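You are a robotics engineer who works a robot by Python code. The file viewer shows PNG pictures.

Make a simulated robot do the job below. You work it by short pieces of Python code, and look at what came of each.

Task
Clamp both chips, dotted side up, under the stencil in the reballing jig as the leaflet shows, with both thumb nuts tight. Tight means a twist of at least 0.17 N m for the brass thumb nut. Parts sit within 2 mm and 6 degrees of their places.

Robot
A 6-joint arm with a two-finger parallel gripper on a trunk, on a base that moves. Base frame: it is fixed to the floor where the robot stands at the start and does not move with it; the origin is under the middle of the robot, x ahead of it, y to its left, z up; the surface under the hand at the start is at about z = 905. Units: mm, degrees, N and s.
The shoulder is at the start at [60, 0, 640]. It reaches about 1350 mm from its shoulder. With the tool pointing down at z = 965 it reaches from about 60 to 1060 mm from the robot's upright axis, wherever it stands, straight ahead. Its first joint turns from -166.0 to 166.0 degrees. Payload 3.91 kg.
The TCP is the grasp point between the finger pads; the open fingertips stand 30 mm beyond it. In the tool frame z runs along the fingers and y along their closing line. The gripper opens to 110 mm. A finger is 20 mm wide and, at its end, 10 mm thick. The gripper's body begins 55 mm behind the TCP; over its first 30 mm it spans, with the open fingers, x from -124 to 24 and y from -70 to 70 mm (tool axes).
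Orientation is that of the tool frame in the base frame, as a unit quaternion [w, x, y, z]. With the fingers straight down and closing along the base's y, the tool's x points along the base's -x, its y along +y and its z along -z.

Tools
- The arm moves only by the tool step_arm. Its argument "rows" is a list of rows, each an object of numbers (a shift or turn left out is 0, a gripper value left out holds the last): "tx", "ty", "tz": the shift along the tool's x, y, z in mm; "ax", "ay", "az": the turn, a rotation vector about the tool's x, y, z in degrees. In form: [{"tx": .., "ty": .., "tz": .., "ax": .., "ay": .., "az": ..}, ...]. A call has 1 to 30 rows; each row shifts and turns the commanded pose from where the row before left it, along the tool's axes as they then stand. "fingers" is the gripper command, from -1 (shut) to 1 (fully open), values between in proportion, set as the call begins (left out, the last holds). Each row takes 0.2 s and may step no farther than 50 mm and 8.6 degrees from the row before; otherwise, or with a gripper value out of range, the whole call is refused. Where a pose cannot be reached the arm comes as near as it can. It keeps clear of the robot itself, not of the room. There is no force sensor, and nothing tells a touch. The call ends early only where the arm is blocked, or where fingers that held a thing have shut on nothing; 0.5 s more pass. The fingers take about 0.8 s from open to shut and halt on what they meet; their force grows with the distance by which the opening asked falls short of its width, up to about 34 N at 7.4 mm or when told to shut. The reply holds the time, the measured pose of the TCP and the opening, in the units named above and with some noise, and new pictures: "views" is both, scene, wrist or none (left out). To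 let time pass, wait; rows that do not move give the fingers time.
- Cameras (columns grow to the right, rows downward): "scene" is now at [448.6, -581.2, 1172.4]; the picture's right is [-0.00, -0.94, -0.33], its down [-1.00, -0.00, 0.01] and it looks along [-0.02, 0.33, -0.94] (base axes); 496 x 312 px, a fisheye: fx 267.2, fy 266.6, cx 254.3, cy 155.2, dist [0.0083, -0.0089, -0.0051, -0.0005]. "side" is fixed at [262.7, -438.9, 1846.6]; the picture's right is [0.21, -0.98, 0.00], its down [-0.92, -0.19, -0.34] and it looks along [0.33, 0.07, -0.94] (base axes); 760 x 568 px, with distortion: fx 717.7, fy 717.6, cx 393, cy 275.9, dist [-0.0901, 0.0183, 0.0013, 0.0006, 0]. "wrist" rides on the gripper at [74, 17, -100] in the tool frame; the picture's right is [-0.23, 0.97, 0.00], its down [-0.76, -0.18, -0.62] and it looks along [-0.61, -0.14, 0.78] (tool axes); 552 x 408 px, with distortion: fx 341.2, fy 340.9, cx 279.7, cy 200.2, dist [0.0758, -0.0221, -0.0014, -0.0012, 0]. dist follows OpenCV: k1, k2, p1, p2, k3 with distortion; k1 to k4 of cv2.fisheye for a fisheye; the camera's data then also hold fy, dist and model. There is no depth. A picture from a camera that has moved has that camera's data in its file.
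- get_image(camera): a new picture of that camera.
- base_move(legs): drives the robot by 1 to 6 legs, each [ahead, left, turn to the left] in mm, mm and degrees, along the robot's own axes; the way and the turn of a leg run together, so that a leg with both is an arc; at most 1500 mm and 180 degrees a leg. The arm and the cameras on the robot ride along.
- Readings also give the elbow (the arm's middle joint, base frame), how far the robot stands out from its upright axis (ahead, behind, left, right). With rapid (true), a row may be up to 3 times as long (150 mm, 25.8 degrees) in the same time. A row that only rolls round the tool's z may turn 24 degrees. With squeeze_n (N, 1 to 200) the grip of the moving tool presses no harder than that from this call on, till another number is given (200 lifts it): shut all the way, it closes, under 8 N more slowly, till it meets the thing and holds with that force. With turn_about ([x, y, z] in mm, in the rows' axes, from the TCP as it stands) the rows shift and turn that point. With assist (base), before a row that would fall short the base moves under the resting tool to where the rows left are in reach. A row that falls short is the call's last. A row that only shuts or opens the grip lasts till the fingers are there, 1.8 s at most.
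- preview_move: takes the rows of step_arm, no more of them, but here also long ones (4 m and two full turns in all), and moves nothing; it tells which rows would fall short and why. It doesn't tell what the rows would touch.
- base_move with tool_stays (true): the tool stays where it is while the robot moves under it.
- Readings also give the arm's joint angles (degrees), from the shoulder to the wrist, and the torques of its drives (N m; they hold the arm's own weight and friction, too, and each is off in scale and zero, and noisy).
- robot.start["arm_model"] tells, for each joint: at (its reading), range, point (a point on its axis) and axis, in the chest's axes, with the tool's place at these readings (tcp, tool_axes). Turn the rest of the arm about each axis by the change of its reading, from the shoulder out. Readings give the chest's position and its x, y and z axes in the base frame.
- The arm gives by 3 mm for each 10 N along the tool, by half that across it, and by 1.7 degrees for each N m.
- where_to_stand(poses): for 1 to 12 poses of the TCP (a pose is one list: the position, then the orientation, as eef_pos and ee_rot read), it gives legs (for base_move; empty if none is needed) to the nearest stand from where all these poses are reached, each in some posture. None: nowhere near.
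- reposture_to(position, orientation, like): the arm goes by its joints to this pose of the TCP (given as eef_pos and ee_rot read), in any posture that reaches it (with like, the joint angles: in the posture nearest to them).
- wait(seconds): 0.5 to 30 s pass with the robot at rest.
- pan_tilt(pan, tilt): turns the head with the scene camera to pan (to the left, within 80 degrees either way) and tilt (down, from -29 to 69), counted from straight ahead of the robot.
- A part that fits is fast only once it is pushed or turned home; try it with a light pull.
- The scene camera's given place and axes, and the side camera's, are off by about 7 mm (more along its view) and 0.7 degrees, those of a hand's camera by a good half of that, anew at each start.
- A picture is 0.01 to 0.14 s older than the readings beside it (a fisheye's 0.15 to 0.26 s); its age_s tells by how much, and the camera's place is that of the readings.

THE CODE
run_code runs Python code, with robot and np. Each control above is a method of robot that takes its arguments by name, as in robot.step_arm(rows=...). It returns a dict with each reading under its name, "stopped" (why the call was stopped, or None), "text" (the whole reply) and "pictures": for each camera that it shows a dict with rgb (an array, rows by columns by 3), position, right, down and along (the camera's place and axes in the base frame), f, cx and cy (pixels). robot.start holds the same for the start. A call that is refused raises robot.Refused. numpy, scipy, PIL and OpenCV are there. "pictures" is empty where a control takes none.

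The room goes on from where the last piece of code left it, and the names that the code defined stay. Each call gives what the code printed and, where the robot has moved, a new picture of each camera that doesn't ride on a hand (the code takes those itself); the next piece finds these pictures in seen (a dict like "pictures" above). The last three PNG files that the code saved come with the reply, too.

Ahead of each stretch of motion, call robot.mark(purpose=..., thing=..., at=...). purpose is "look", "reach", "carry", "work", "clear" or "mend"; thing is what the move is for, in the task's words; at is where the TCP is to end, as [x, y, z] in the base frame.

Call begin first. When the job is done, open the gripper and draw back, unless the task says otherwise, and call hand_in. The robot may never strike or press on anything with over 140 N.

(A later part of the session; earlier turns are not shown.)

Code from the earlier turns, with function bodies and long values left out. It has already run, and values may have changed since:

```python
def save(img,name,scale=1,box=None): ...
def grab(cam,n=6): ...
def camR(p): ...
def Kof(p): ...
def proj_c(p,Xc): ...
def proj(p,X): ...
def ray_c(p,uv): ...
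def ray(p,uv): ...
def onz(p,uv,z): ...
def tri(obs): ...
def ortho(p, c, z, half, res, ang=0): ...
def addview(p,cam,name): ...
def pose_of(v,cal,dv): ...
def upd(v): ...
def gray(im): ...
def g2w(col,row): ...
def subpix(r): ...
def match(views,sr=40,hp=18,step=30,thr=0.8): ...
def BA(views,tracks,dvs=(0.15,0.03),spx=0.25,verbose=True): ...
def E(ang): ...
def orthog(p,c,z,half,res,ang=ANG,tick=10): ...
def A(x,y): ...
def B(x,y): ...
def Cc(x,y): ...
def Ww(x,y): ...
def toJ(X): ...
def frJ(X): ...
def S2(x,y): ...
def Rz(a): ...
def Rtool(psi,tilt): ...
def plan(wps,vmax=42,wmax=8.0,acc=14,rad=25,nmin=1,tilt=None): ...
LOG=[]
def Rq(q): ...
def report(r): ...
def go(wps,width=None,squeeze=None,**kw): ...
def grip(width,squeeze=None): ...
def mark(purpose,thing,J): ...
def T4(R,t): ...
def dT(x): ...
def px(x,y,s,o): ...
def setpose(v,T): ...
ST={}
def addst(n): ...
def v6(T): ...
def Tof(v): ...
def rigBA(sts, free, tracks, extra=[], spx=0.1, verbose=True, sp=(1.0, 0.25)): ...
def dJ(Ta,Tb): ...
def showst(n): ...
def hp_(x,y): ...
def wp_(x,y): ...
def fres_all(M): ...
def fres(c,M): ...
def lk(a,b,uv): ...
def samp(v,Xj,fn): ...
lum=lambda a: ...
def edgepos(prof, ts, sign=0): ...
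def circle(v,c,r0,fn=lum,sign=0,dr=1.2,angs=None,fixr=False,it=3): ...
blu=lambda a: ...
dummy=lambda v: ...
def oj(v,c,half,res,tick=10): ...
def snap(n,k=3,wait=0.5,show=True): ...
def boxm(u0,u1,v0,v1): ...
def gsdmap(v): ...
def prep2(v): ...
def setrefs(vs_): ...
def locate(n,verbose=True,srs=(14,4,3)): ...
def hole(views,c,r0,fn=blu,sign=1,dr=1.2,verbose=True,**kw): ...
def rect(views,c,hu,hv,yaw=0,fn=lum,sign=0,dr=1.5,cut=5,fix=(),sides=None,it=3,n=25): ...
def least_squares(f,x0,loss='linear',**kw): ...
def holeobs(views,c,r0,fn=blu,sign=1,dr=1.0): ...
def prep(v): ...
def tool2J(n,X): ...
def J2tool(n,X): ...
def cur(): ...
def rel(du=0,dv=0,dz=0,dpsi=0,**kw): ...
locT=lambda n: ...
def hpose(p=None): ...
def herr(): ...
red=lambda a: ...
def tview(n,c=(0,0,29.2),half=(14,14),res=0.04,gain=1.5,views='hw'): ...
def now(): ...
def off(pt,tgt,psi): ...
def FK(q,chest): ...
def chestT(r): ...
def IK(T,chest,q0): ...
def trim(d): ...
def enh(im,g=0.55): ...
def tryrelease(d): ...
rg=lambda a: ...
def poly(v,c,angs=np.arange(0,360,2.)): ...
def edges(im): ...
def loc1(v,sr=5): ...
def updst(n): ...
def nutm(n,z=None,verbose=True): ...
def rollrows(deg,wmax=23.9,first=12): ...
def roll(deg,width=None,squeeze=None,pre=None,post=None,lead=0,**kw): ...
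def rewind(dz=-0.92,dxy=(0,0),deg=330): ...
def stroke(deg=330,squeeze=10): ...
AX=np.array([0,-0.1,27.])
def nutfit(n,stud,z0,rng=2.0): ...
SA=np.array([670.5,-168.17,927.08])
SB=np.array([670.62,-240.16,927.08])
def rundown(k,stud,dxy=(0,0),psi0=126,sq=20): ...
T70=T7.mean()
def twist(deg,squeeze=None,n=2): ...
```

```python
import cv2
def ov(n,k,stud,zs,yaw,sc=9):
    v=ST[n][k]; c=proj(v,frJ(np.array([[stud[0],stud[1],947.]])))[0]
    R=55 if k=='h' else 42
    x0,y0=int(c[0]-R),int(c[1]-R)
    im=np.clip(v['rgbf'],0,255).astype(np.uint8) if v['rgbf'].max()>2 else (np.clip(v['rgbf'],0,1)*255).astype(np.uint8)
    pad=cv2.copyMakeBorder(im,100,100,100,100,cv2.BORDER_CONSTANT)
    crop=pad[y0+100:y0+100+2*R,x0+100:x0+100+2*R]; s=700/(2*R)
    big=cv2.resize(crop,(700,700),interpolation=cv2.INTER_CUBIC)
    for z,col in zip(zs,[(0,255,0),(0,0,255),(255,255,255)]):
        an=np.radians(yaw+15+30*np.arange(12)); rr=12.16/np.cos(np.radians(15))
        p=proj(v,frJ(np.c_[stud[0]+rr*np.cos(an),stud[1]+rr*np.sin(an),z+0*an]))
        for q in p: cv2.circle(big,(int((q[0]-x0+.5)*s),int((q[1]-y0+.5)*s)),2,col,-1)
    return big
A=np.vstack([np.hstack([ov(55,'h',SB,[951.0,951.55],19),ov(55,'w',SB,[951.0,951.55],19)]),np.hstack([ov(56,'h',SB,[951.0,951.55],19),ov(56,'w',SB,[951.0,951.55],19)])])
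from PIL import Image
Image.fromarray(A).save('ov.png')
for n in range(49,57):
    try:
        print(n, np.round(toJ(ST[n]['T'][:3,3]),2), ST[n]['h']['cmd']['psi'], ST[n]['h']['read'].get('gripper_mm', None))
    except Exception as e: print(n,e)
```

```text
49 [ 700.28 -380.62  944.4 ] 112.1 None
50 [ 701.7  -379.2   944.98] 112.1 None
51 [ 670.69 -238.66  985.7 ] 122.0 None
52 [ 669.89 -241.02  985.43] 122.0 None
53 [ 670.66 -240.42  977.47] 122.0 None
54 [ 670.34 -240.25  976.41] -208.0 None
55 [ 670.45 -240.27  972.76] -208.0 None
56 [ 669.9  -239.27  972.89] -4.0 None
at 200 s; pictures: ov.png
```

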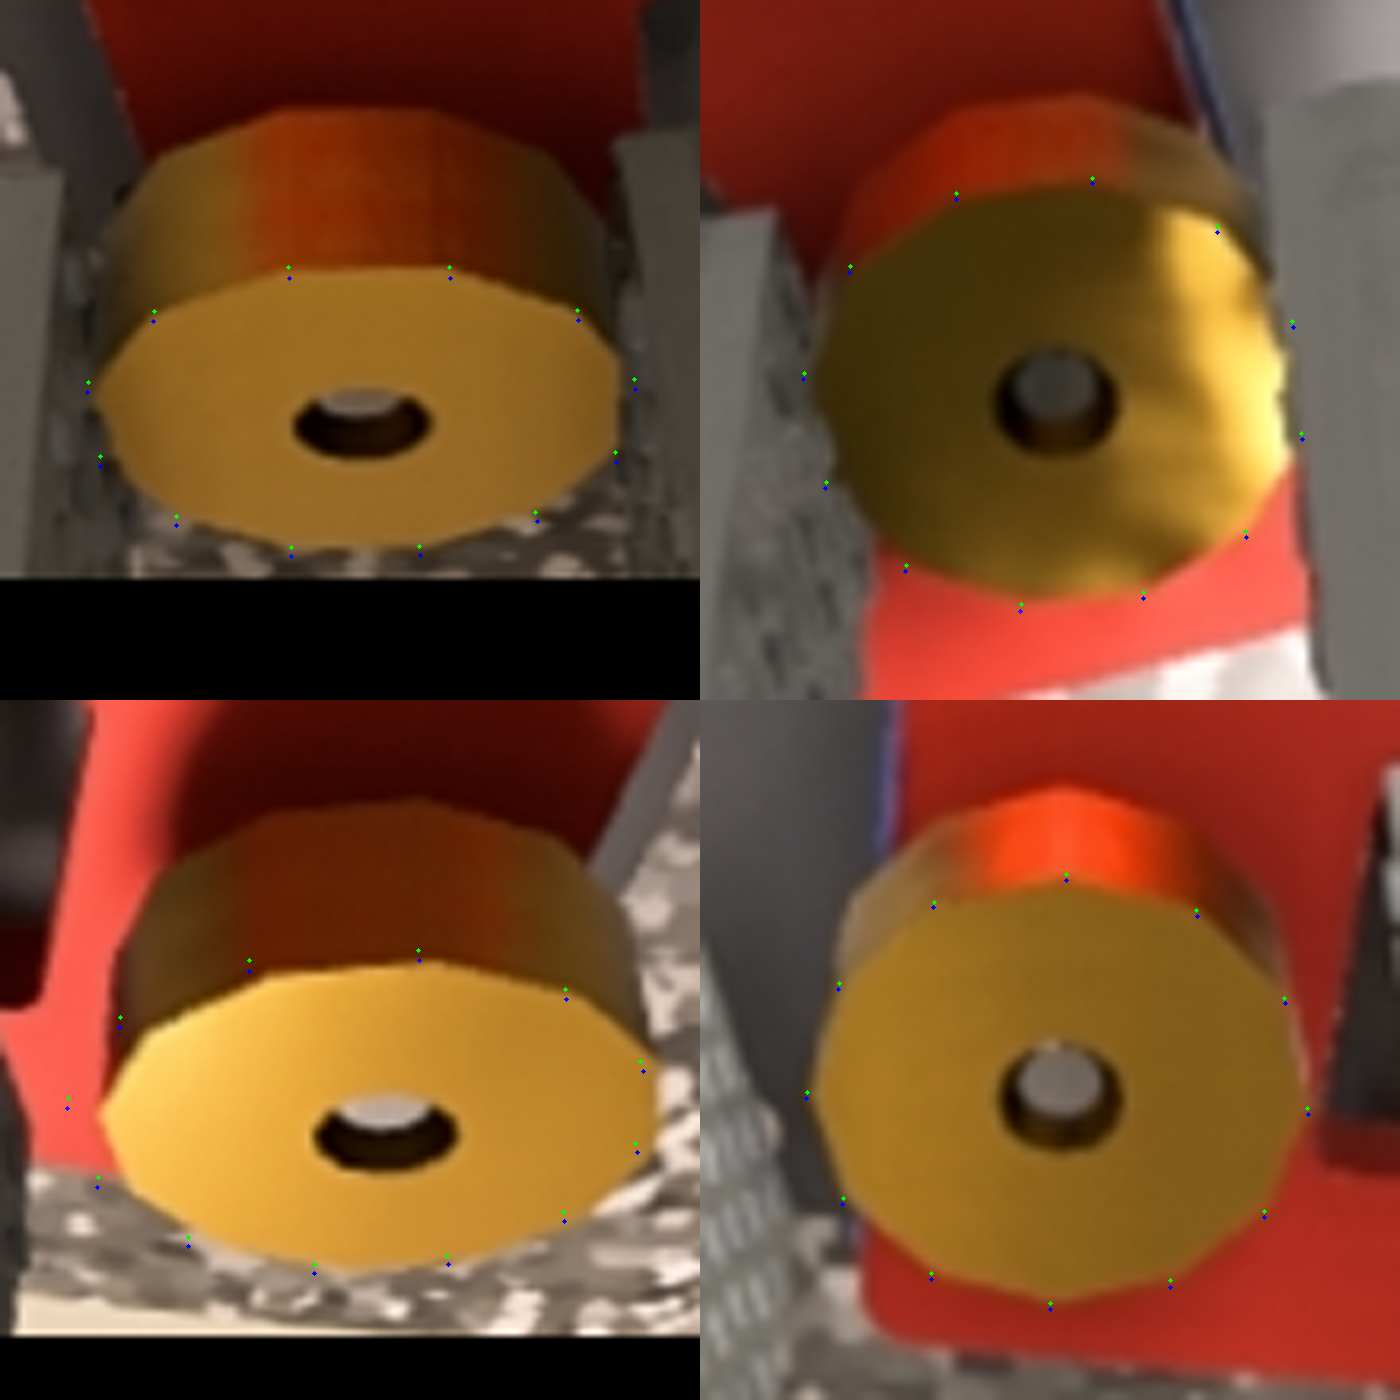

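```python
grip(0,squeeze=200)
r=roll(100,first=14); print('twist %.2f'%(r['joint torques'][6]-T70))
snap(57,wait=0); locate(57); nutfit(57,SB,950.8,0.8)
```

```text
t 201.0 stopped None cmd [ 672.25 -239.85  971.07] -4.0 read [ 669.71 -240.    971.5 ] rot err [-0.01 -0.21 -0.13] grip 23.3
  q [46.3, 6.9, 0.0, 92.4, 0.0, 80.5, -42.2] tau [-0.85, -34.65, -0.48, -22.11, 0.3, 0.36, 0.16] head [-6.5, 29.7]
   ["joints allow a turn about the tool's z of: [210.0, -130.0]"]
t 202.8 stopped None cmd [ 672.25 -239.85  971.07] -104.0 read [ 669.05 -239.2   972.1 ] rot err [ 0.11 -0.06 -0.13] grip 23.3
  q [46.2, 6.9, 0.0, 92.4, 0.0, 80.5, 57.7] tau [0.94, -37.41, -0.77, -21.77, -0.18, 0.72, 0.2] head [-6.5, 29.7]
   ["joints allow a turn about the tool's z of: [110.0, -230.0]"]
twist -0.03
head shift [ 1.37 -2.62 -0.23] pts 561 269 med 0.7 sig [0.05 0.04 0.08 0.01 0.01 0.01 0.05 0.04 0.08]
57 tcp [ 670.45 -240.97  972.21] tip [ 670.4  -240.99  942.21] rot [-0.05  0.1   1.  ] psi -104.0
    -cmd [-1.8  -1.12  1.14 -0.1  -0.    1.  ] -read [ 1.4  -1.77  0.11 -0.2   0.05  1.13] 
    -w [ 0.94 -0.81 -0.71  0.    0.12  0.93] -h [-0.46 -0.67  0.4  -0.05  0.1   1.  ]
57 nut top 951.14 gap 4.44 flat normal 6.0, flats vs pads -4.0 (ccw +)
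at 203 s; pictures: scene, side, h.png, w.png
```

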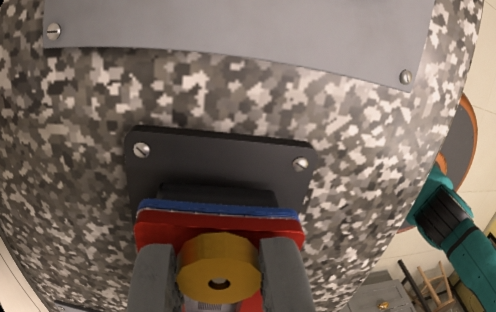

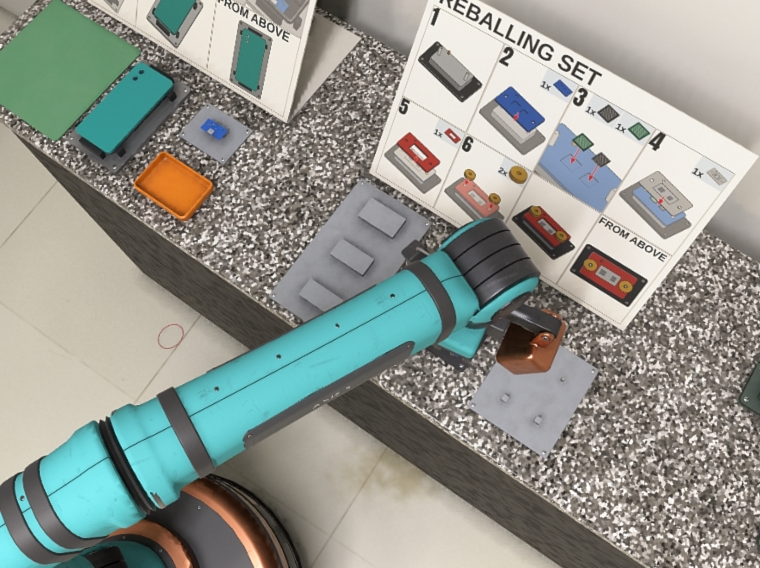

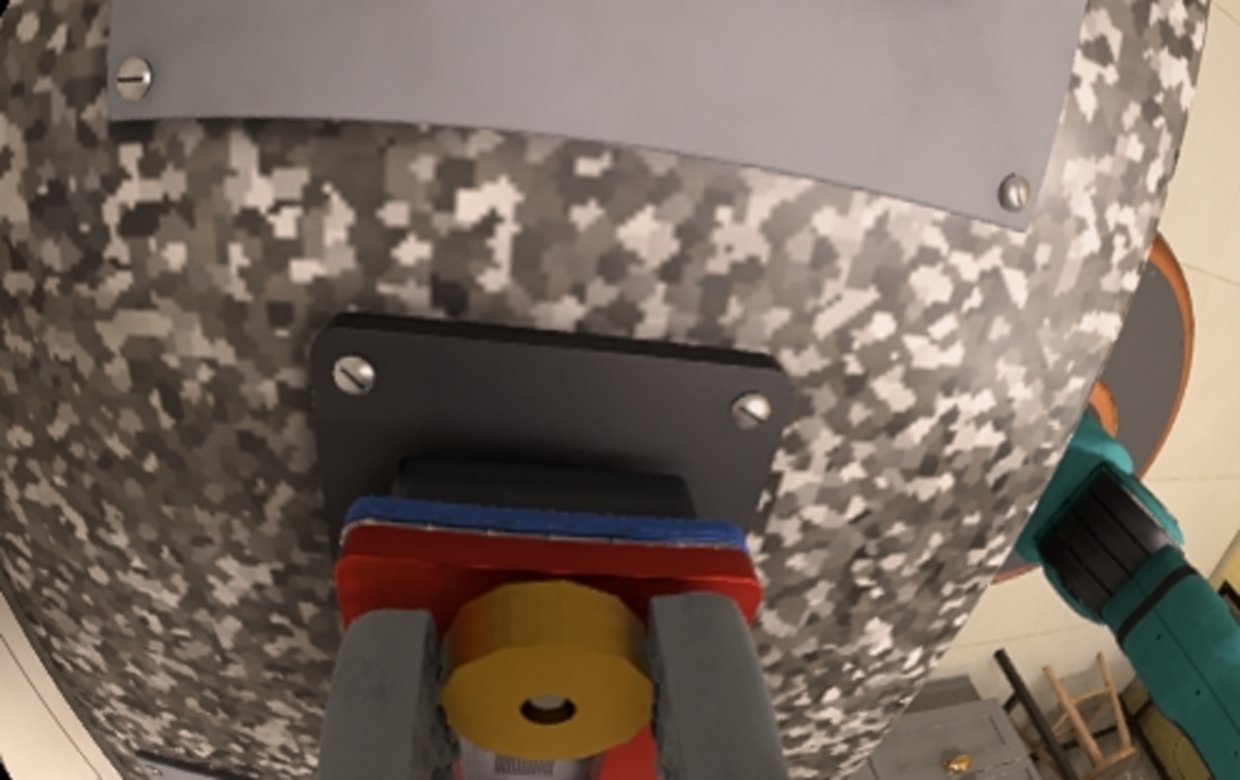

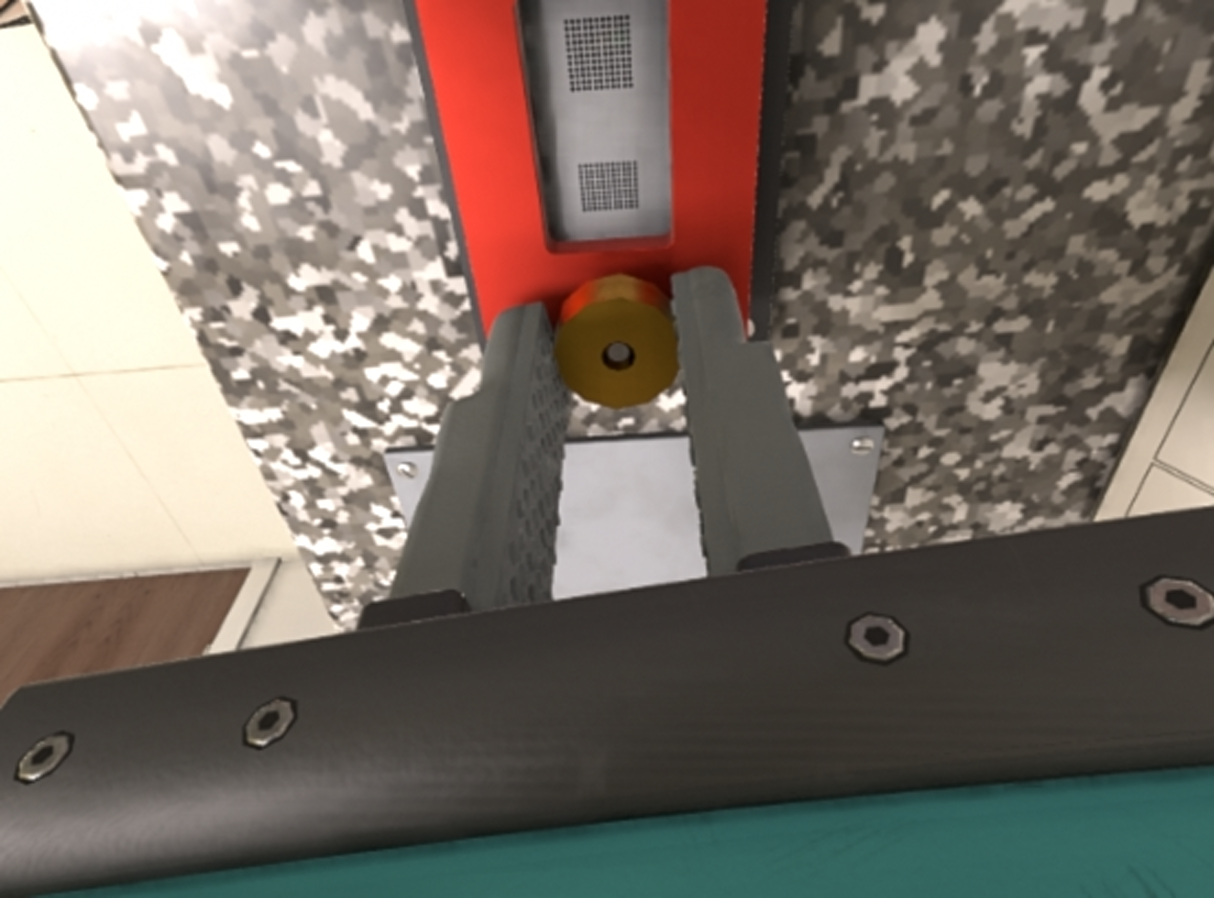

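```python
for i in range(4):
    r=twist(26,n=3)
    if r['joint torques'][6]-T70>0.09 or r['stopped']: break
snap(58,wait=0); locate(58); nutfit(58,SB,950.8,0.8); nutfit(58,SA,950.8,0.8)
```

```text
t 204.0 stopped None cmd [ 672.25 -239.85  971.07] -130.0 read [ 669.22 -239.34  972.  ] rot err [ 0.12 -0.25  0.05] grip 23.3
  q [46.4, 6.9, 0.0, 92.4, 0.4, 80.5, 83.5] tau [3.49, -36.74, -0.38, -22.47, -1.13, 0.57, 0.23] head [-6.5, 29.7]
   ["joints allow a turn about the tool's z of: [80.0, -250.0]"]
  twist 0.00
t 205.1 stopped None cmd [ 672.25 -239.85  971.07] -156.0 read [ 669.53 -239.32  972.  ] rot err [-0.12 -0.01  0.24] grip 23.3
  q [46.2, 7.0, 0.0, 92.3, 0.0, 80.5, 109.6] tau [0.96, -37.85, -0.63, -21.92, -0.06, 0.67, 0.19] head [-6.5, 29.7]
   ["joints allow a turn about the tool's z of: [60.0, -280.0]"]
  twist -0.04
t 206.3 stopped None cmd [ 672.25 -239.85  971.07] -182.0 read [ 669.92 -241.    970.7 ] rot err [-0.11 -0.25  0.4 ] grip 23.7
  q [46.2, 6.9, 0.0, 92.5, -0.1, 80.3, 135.5] tau [-1.0, -36.6, -0.39, -22.29, 0.31, 1.08, 0.51] head [-6.5, 29.7]
   ["joints allow a turn about the tool's z of: [30.0, -300.0]"]
  twist 0.28
head shift [-4.47 -1.13  0.38] pts 417 71 med 0.54 sig [0.19 0.18 0.26 0.01 0.02 0.01 0.18 0.19 0.26]
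58 tcp [ 672.71 -238.37  972.61] tip [ 672.78 -238.39  942.61] rot [-0.02 -0.13  2.  ] psi -182.0
    -cmd [ 0.46  1.47  1.54 -0.07 -0.23  2.  ] -read [2.79 2.62 1.91 0.04 0.02 1.6 ] 
    -w [ 2.14  1.87  1.08  0.13 -0.01  1.73] -h [ 3.2   2.54  0.86  0.13 -0.06  1.7 ]
58 nut top 950.60 gap 3.90 flat normal 25.0, flats vs pads 2.0 (ccw +)
58 nut top 950.75 gap 4.05 flat normal 0.0, flats vs pads 7.0 (ccw +)
at 206 s; pictures: scene, side, h.png, w.png
```

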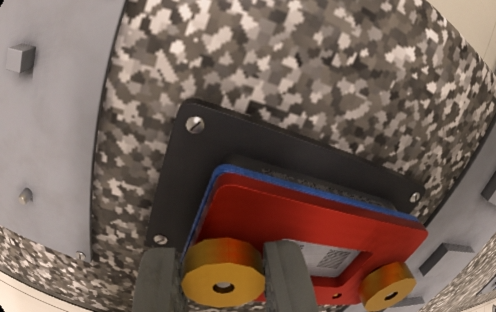

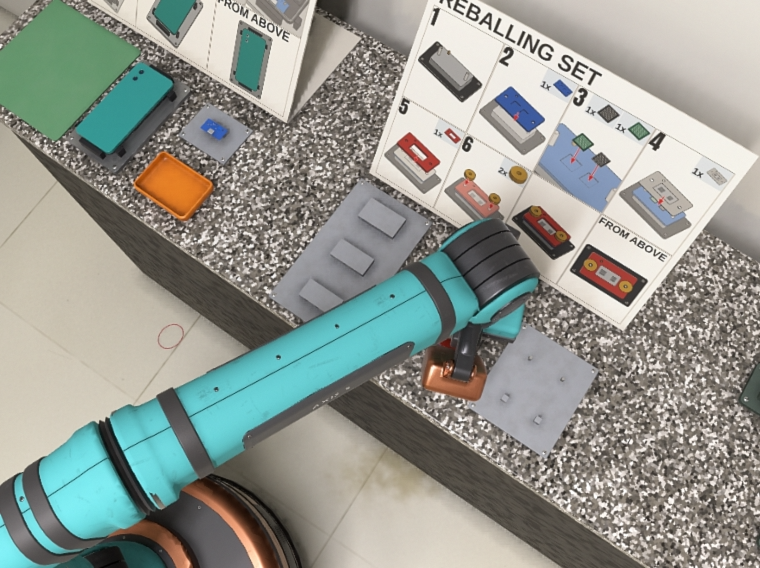

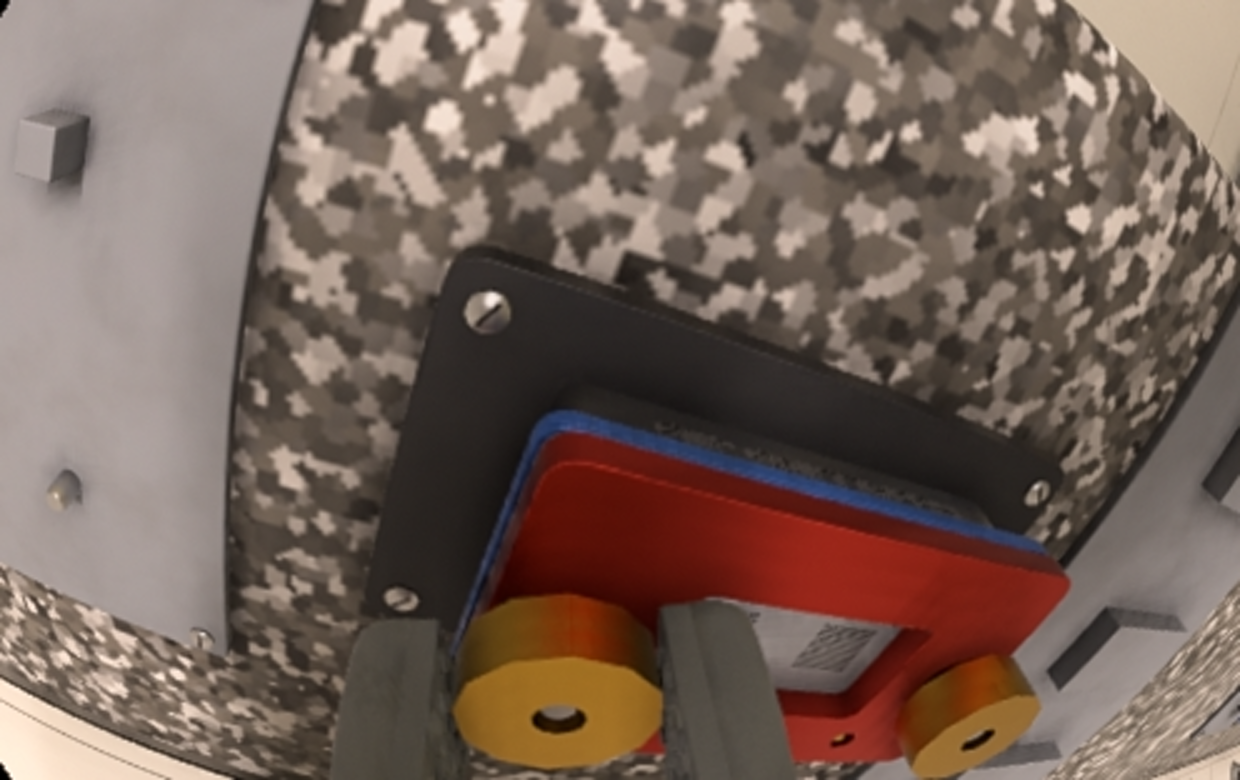

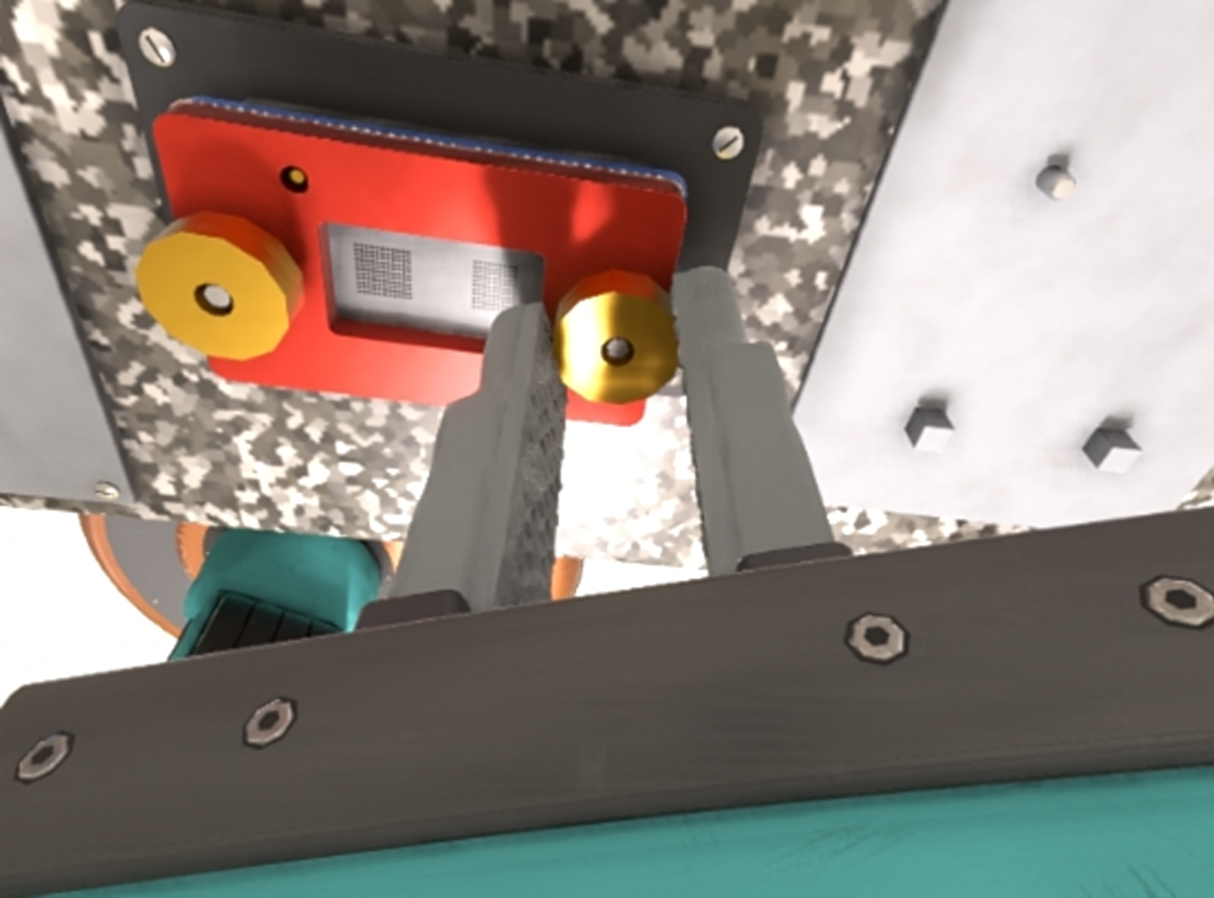

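```python
r=twist(5,n=2)
snap(59); locate(59); nutfit(59,SB,950.8,0.8); nutfit(59,SA,950.8,0.8)
```

```text
t 207.2 stopped None cmd [ 672.25 -239.85  971.07] -187.0 read [ 671.21 -240.45  970.6 ] rot err [0.02 0.05 0.35] grip 23.7
  q [46.3, 7.0, 0.0, 92.4, 0.0, 80.6, 140.3] tau [0.18, -35.83, -0.76, -23.41, 0.43, 0.4, 0.51] head [-6.5, 29.7]
   ["joints allow a turn about the tool's z of: [30.0, -310.0]"]
  twist 0.28
t 207.7 stopped None cmd [ 672.25 -239.85  971.07] -187.0 read [ 671.3  -240.41  970.6 ] rot err [-0.02  0.15  0.12] grip 23.7
  q [46.3, 7.0, 0.0, 92.3, 0.0, 80.7, 140.5] tau [-0.18, -35.98, -0.46, -23.35, 0.31, 0.07, 0.31] head [-6.5, 29.7]
head shift [-1.66 -1.86 -0.01] pts 392 100 med 0.52 sig [0.03 0.03 0.04 0.01 0.01 0.01 0.03 0.03 0.04]
59 tcp [ 669.64 -240.56  972.19] tip [ 669.56 -240.48  942.19] rot [0.15 0.14 0.28] psi -187.0
    -cmd [-2.61 -0.72  1.12  0.1   0.04  0.28] -read [-1.67 -0.15  1.59  0.12 -0.12  0.16] 
    -w [ 0.73 -1.55 -0.11  0.15 -0.05  0.07] -h [ 0.71  0.44  0.45  0.12 -0.03  0.07]
59 nut top 950.60 gap 3.90 flat normal 26.0, flats vs pads 9.7 (ccw +)
59 nut top 950.69 gap 3.99 flat normal 28.5, flats vs pads 12.2 (ccw +)
at 208 s; pictures: scene, side, h.png, w.png
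```

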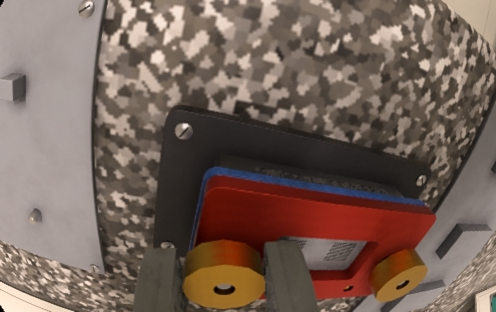

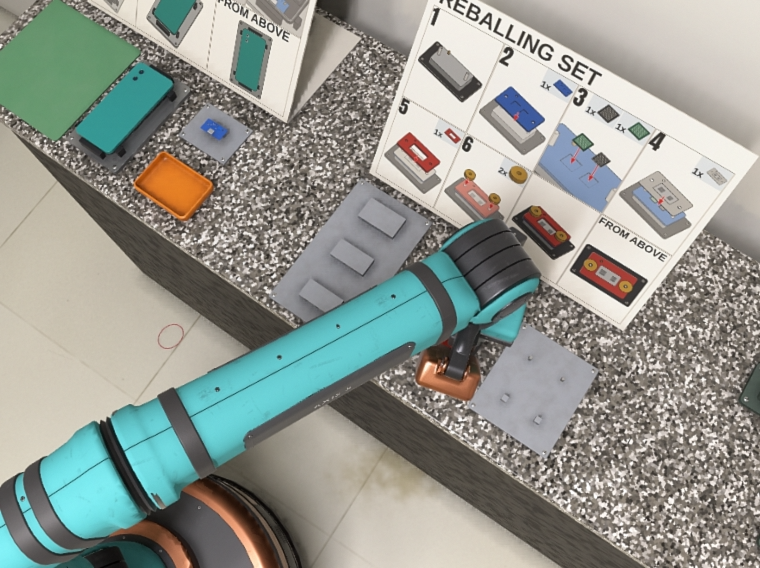

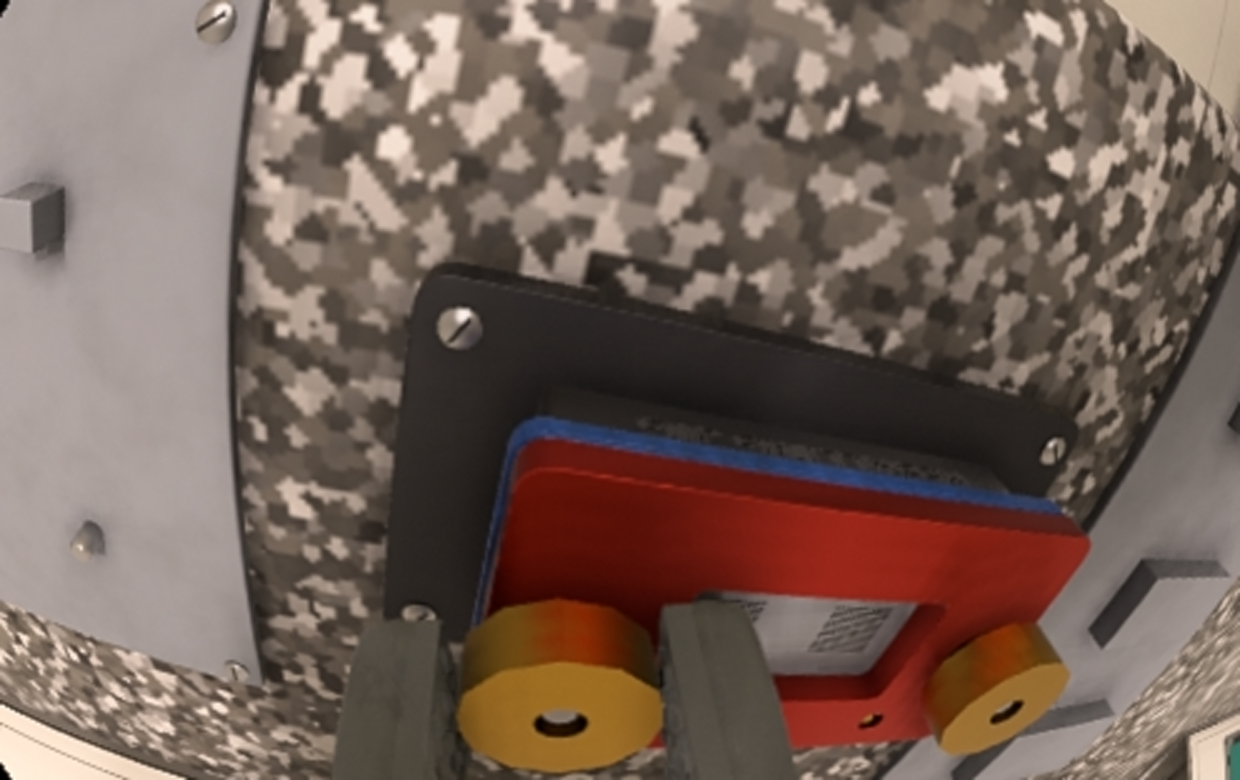

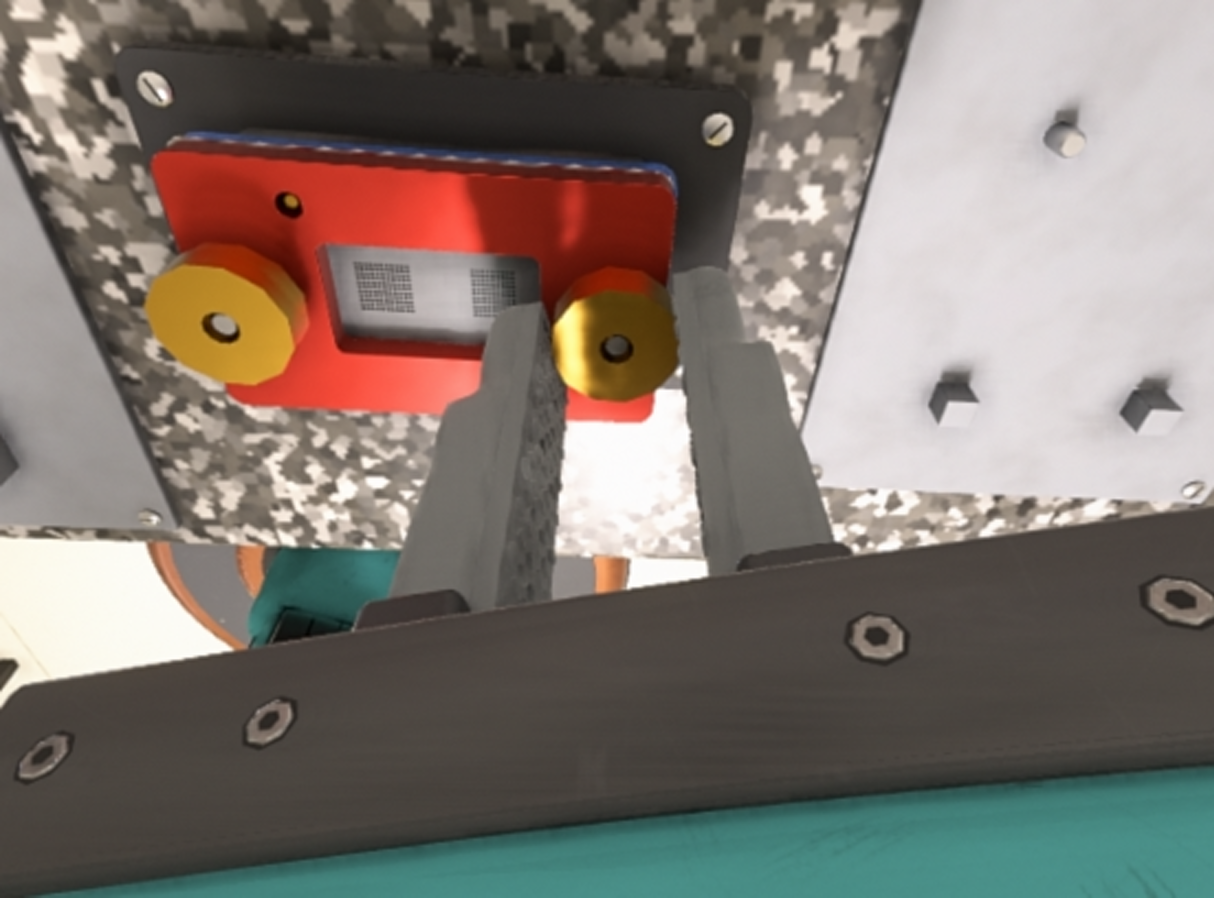

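```python
for c,r in LOG:
    p=toJ(c['p'])
    if abs(p[1]-SA[1])<4 and p[2]<975 and r['time_s']>120:
        print(r['time_s'],np.round(p,1),round(c['psi'],1),'rel %.1f'%((28.5-(c['psi']-67)+15)%30-15),'tw %.2f'%(r['joint torques'][6]-T70),[v for k,v in r.items() if 'grip' in k or 'open' in k])
```

```text
123.4 [ 671.8 -167.4  973. ] -204.0 rel -0.5 tw -0.02 [23.5]
127.6 [ 671.9 -167.9  972.1] 126.0 rel -0.5 tw 0.02 [33.5]
132.5 [ 671.9 -167.9  972.1] -204.0 rel -0.5 tw 0.02 [24.6]
133.0 [ 671.9 -167.9  972.1] -204.0 rel -0.5 tw 0.10 [24.5]
137.2 [ 671.8 -167.9  971.2] 126.0 rel -0.5 tw -0.03 [34.3]
141.5 [ 671.8 -167.9  971.2] -204.0 rel -0.5 tw 0.18 [24.0]
142.0 [ 671.8 -167.9  971.2] -204.0 rel -0.5 tw 0.16 [24.0]
143.2 [ 671.8 -167.9  971.2] -209.0 rel 4.5 tw 0.25 [24.0]
143.7 [ 671.8 -167.9  971.2] -209.0 rel 4.5 tw 0.21 [24.0]
144.6 [ 671.8 -167.9  971.2] -212.0 rel 7.5 tw 0.18 [24.1]
145.1 [ 671.8 -167.9  971.2] -212.0 rel 7.5 tw 0.22 [24.1]
147.7 [ 671.8 -167.9  970.6] -172.0 rel -2.5 tw -0.03 [33.9]
148.2 [ 671.8 -167.9  970.6] -172.0 rel -2.5 tw 0.00 [23.9]
149.3 [ 671.8 -167.9  970.6] -183.0 rel 8.5 tw 0.19 [23.9]
150.4 [ 671.8 -167.9  970.6] -194.0 rel -10.5 tw 0.11 [22.7]
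151.5 [ 671.8 -167.9  970.6] -205.0 rel 0.5 tw 0.39 [22.7]
152.0 [ 671.8 -167.9  970.6] -205.0 rel 0.5 tw 0.42 [22.7]
152.8 [ 671.8 -167.9  970.6] -205.0 rel 0.5 tw 0.05 [36.1]
at 208 s; pictures: none, as the robot has not moved
```

```python
r=twist(21,n=4)
snap(60); locate(60); nutfit(60,SB,950.8,0.8); nutfit(60,SA,950.8,0.8)
```

```text
t 209.0 stopped None cmd [ 672.25 -239.85  971.07] -208.0 read [ 670.12 -240.7   972.1 ] rot err [-0.1   0.24  0.46] grip 23.1
  q [46.3, 7.1, 0.0, 92.1, -0.1, 81.0, 161.3] tau [1.36, -37.32, -0.81, -22.52, -0.03, 0.3, 0.62] head [-6.5, 29.7]
   ["joints allow a turn about the tool's z of: [10.0, -330.0]"]
  twist 0.39
t 209.5 stopped None cmd [ 672.25 -239.85  971.07] -208.0 read [ 670.12 -240.7   972.1 ] rot err [-0.1   0.24  0.23] grip 23.1
  q [46.3, 7.1, 0.0, 92.2, 0.0, 80.9, 161.6] tau [1.06, -36.89, -0.4, -22.62, 0.03, 0.92, 0.44] head [-6.5, 29.7]
head shift [-1.96 -1.45  0.12] pts 269 88 med 0.58 sig [0.03 0.04 0.04 0.01 0.01 0.01 0.02 0.03 0.05]
60 tcp [ 670.65 -240.44  972.86] tip [ 670.49 -240.36  942.86] rot [0.16 0.32 0.26] psi -208.0
    -cmd [-1.59 -0.59  1.79  0.11  0.22  0.26] -read [ 0.54  0.26  0.76  0.22 -0.02  0.03] 
    -w [ 0.42 -1.37  0.43  0.09 -0.04  0.08] -h [ 1.04  0.03  0.69  0.1  -0.01  0.08]
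60 nut top 950.60 gap 3.90 flat normal 24.0, flats vs pads -1.3 (ccw +)
60 nut top 950.63 gap 3.93 flat normal 27.5, flats vs pads 2.2 (ccw +)
at 210 s; pictures: scene, side, h.png, w.png
```

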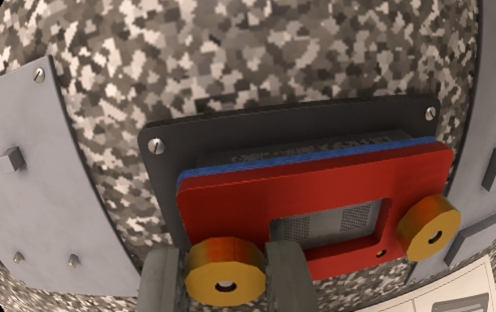

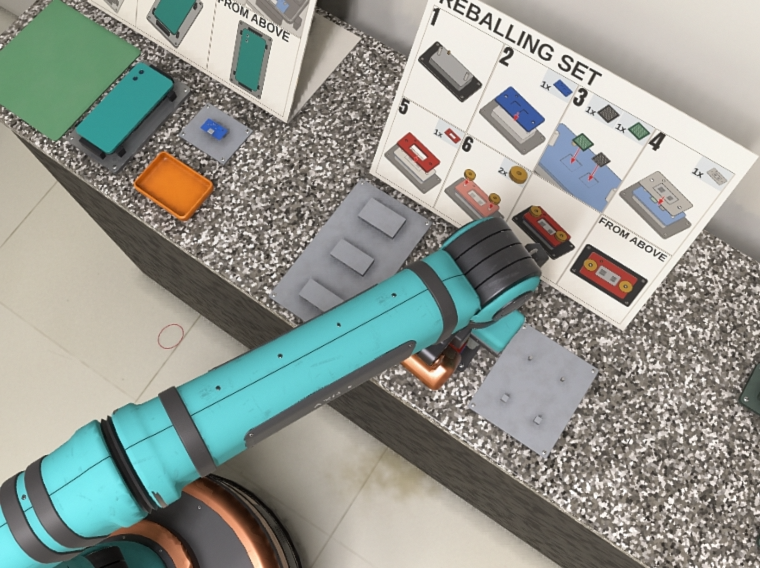

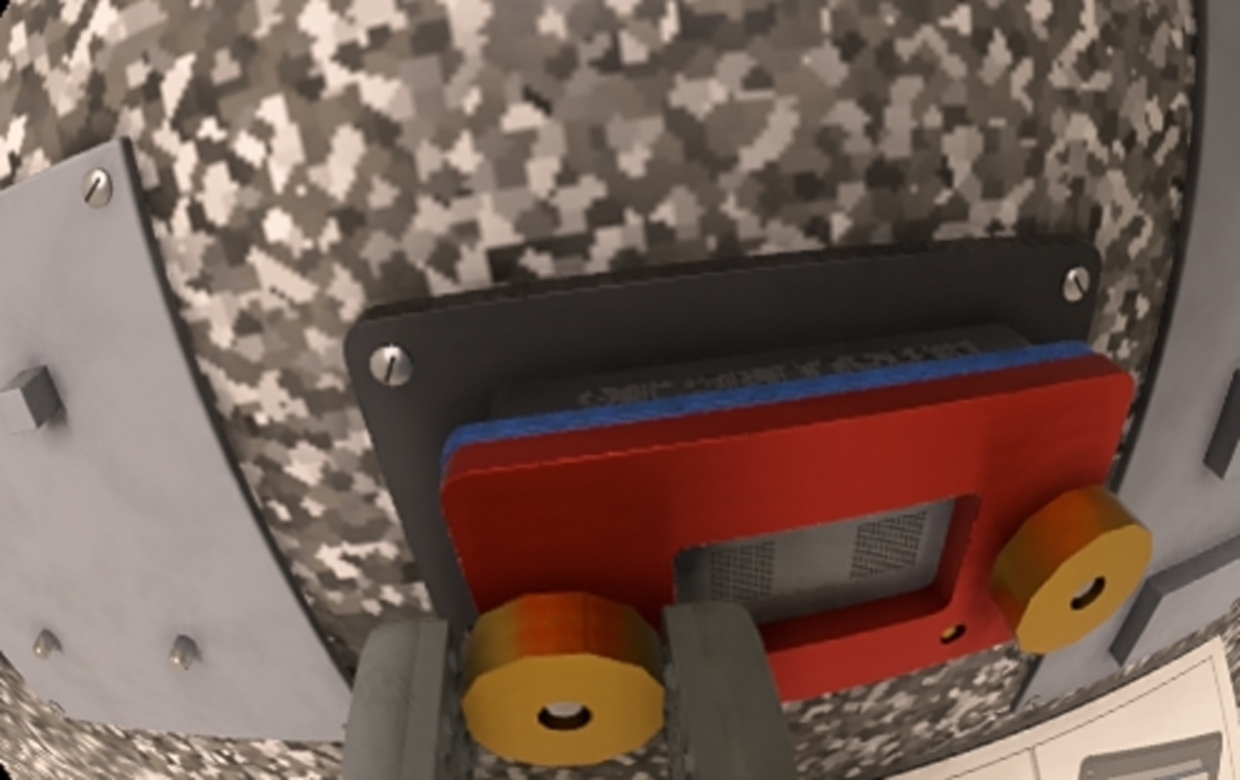

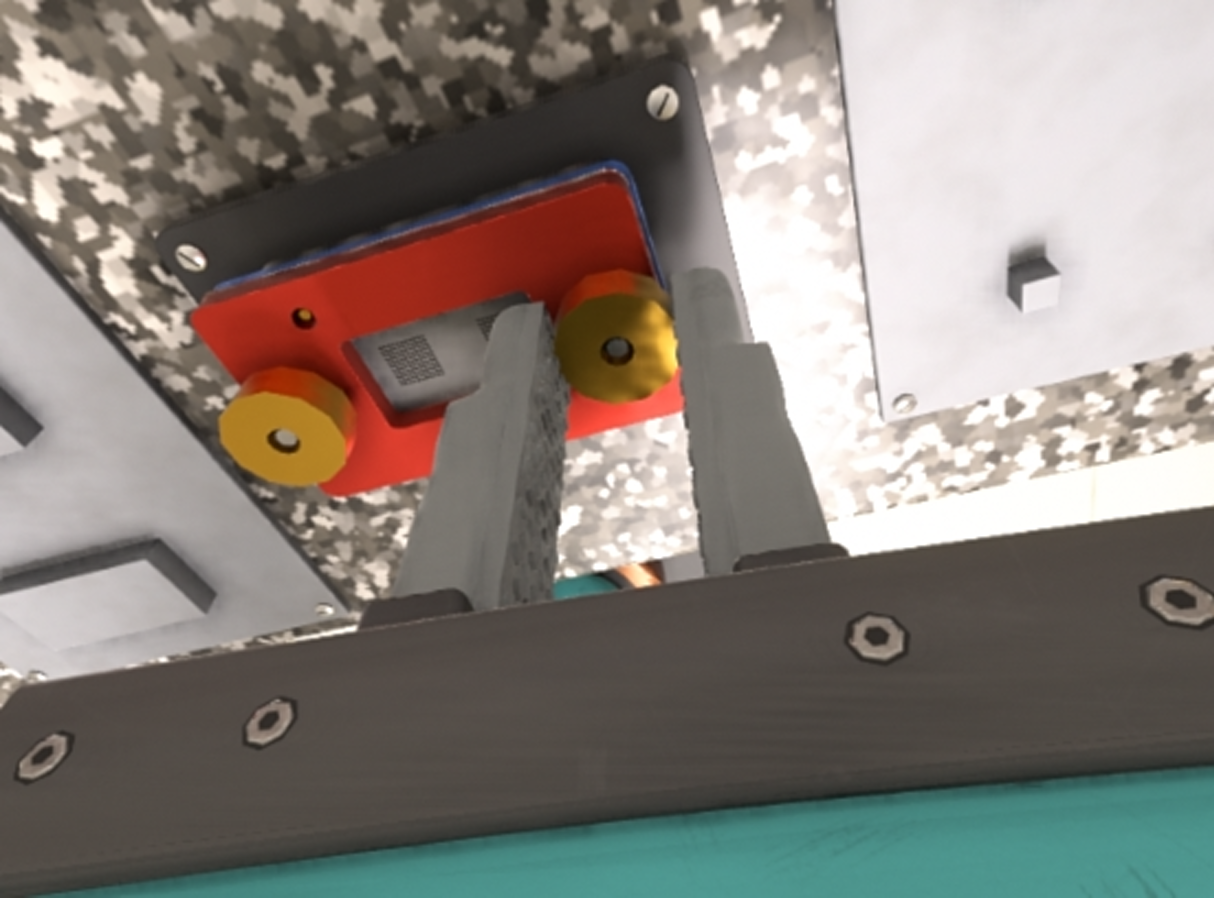

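```python
mark('clear','second brass thumb nut',(570,-260,1080))
grip(40)
r=go([(672.25,-239.85,1005,-208),(570,-260,1080,-208)])
snap(61,wait=0)
```

```text
t 210.2 stopped None cmd [ 672.25 -239.85  971.07] -208.0 read [ 668.72 -241.51  974.5 ] rot err [ 0.12  0.28 -0.38] grip 40.1
  q [46.3, 7.1, 0.0, 92.1, 0.0, 81.0, 162.1] tau [-0.65, -35.09, -0.74, -22.05, -0.02, 0.04, 0.27] head [-6.5, 29.7]
   ["joints allow a turn about the tool's z of: [10.0, -330.0]"]
t 211.9 stopped None cmd [ 570. -260. 1080.] -208.0 read [ 567.78 -260.13 1081.6 ] rot err [ 0.12  0.28 -0.35] grip 40.1
  q [52.0, -0.9, 0.0, 89.9, 0.0, 91.1, 156.3] tau [-0.29, -26.15, -0.92, -21.78, -0.04, 0.21, 0.28] head [-6.5, 29.7]
   ["joints allow a turn about the tool's z of: [10.0, -320.0]"]
at 212 s; pictures: scene, side, h.png, w.png
```

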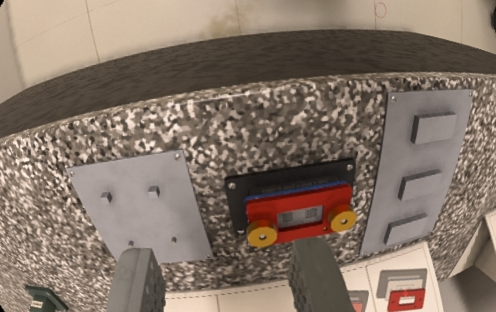

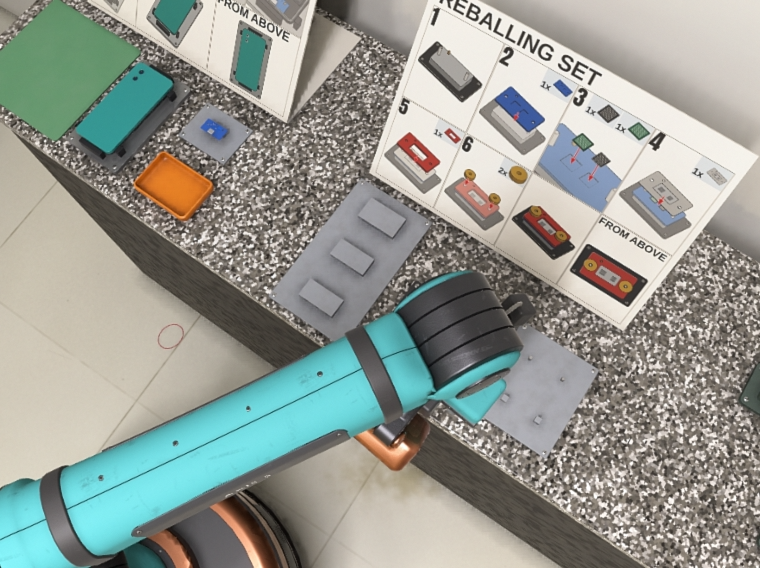

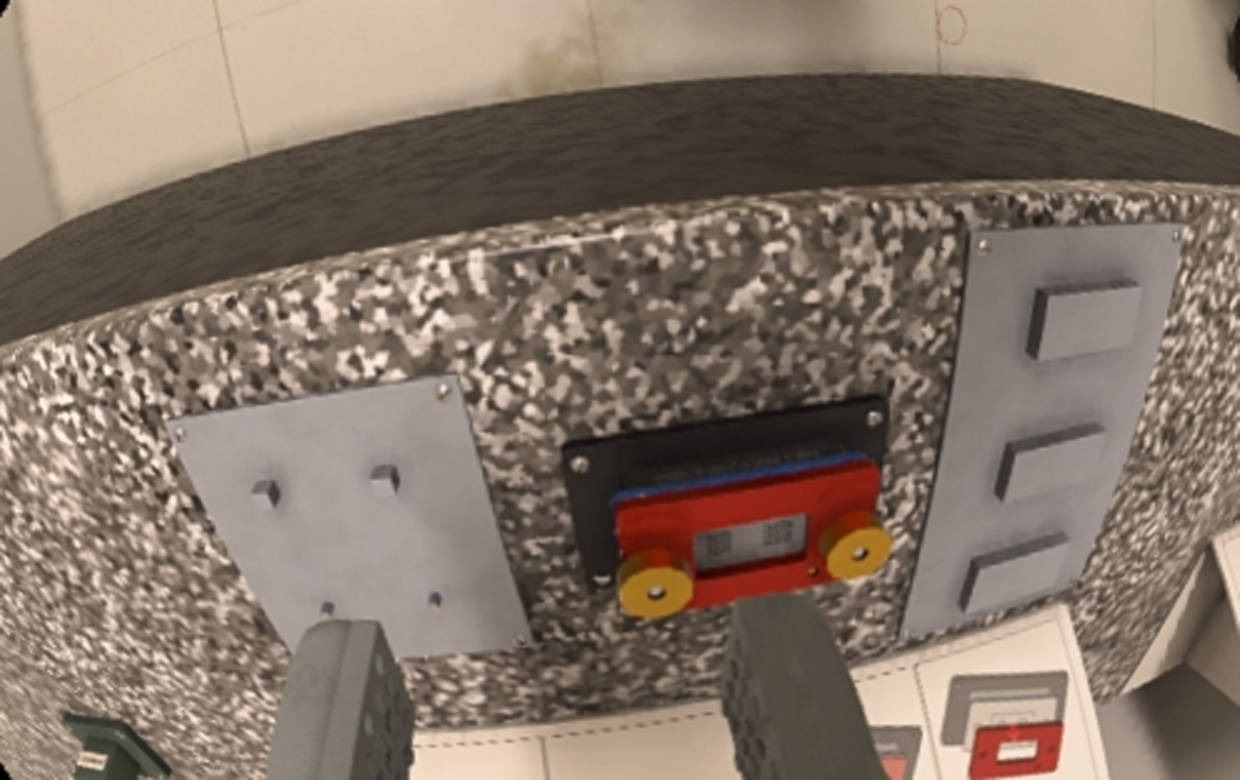

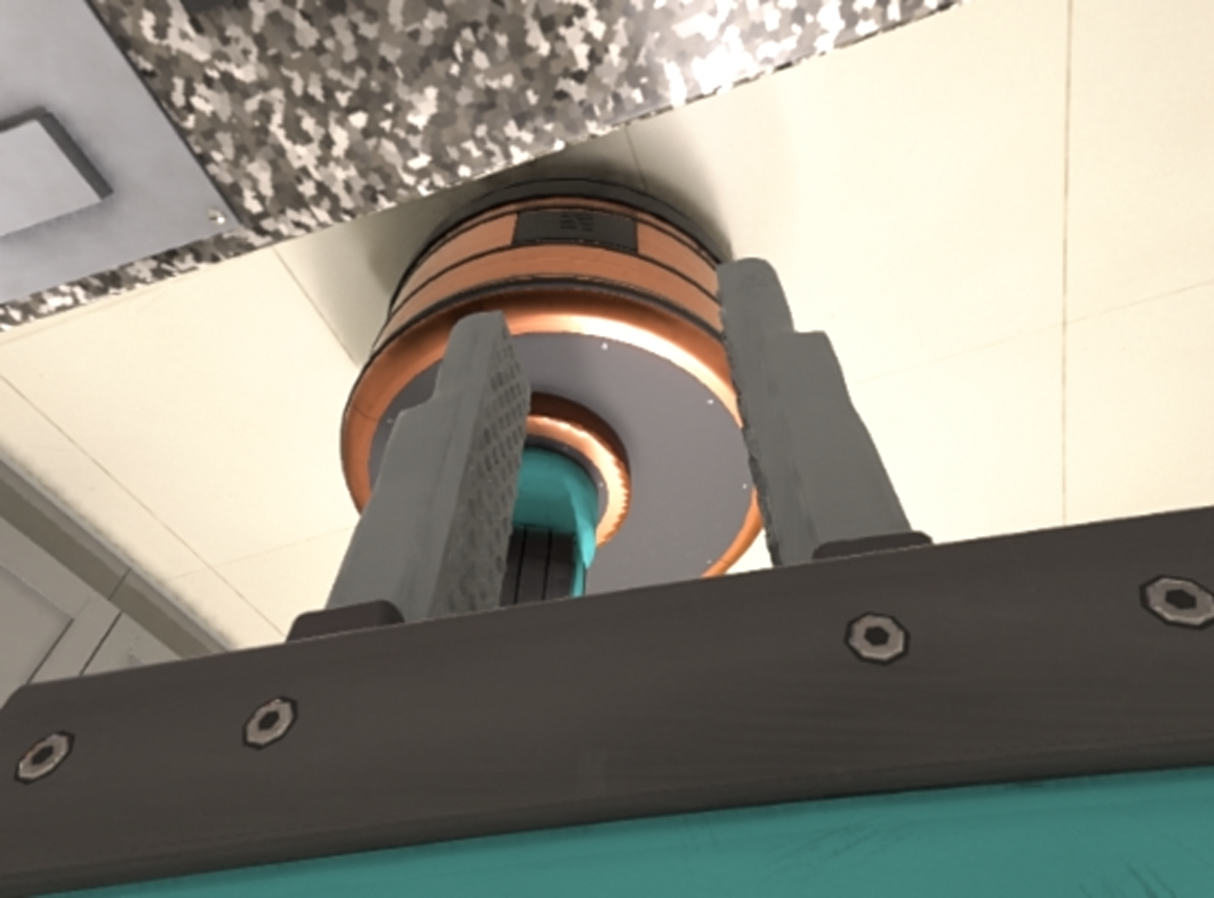

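Request:
hand_in()

```text
Handed in.
```

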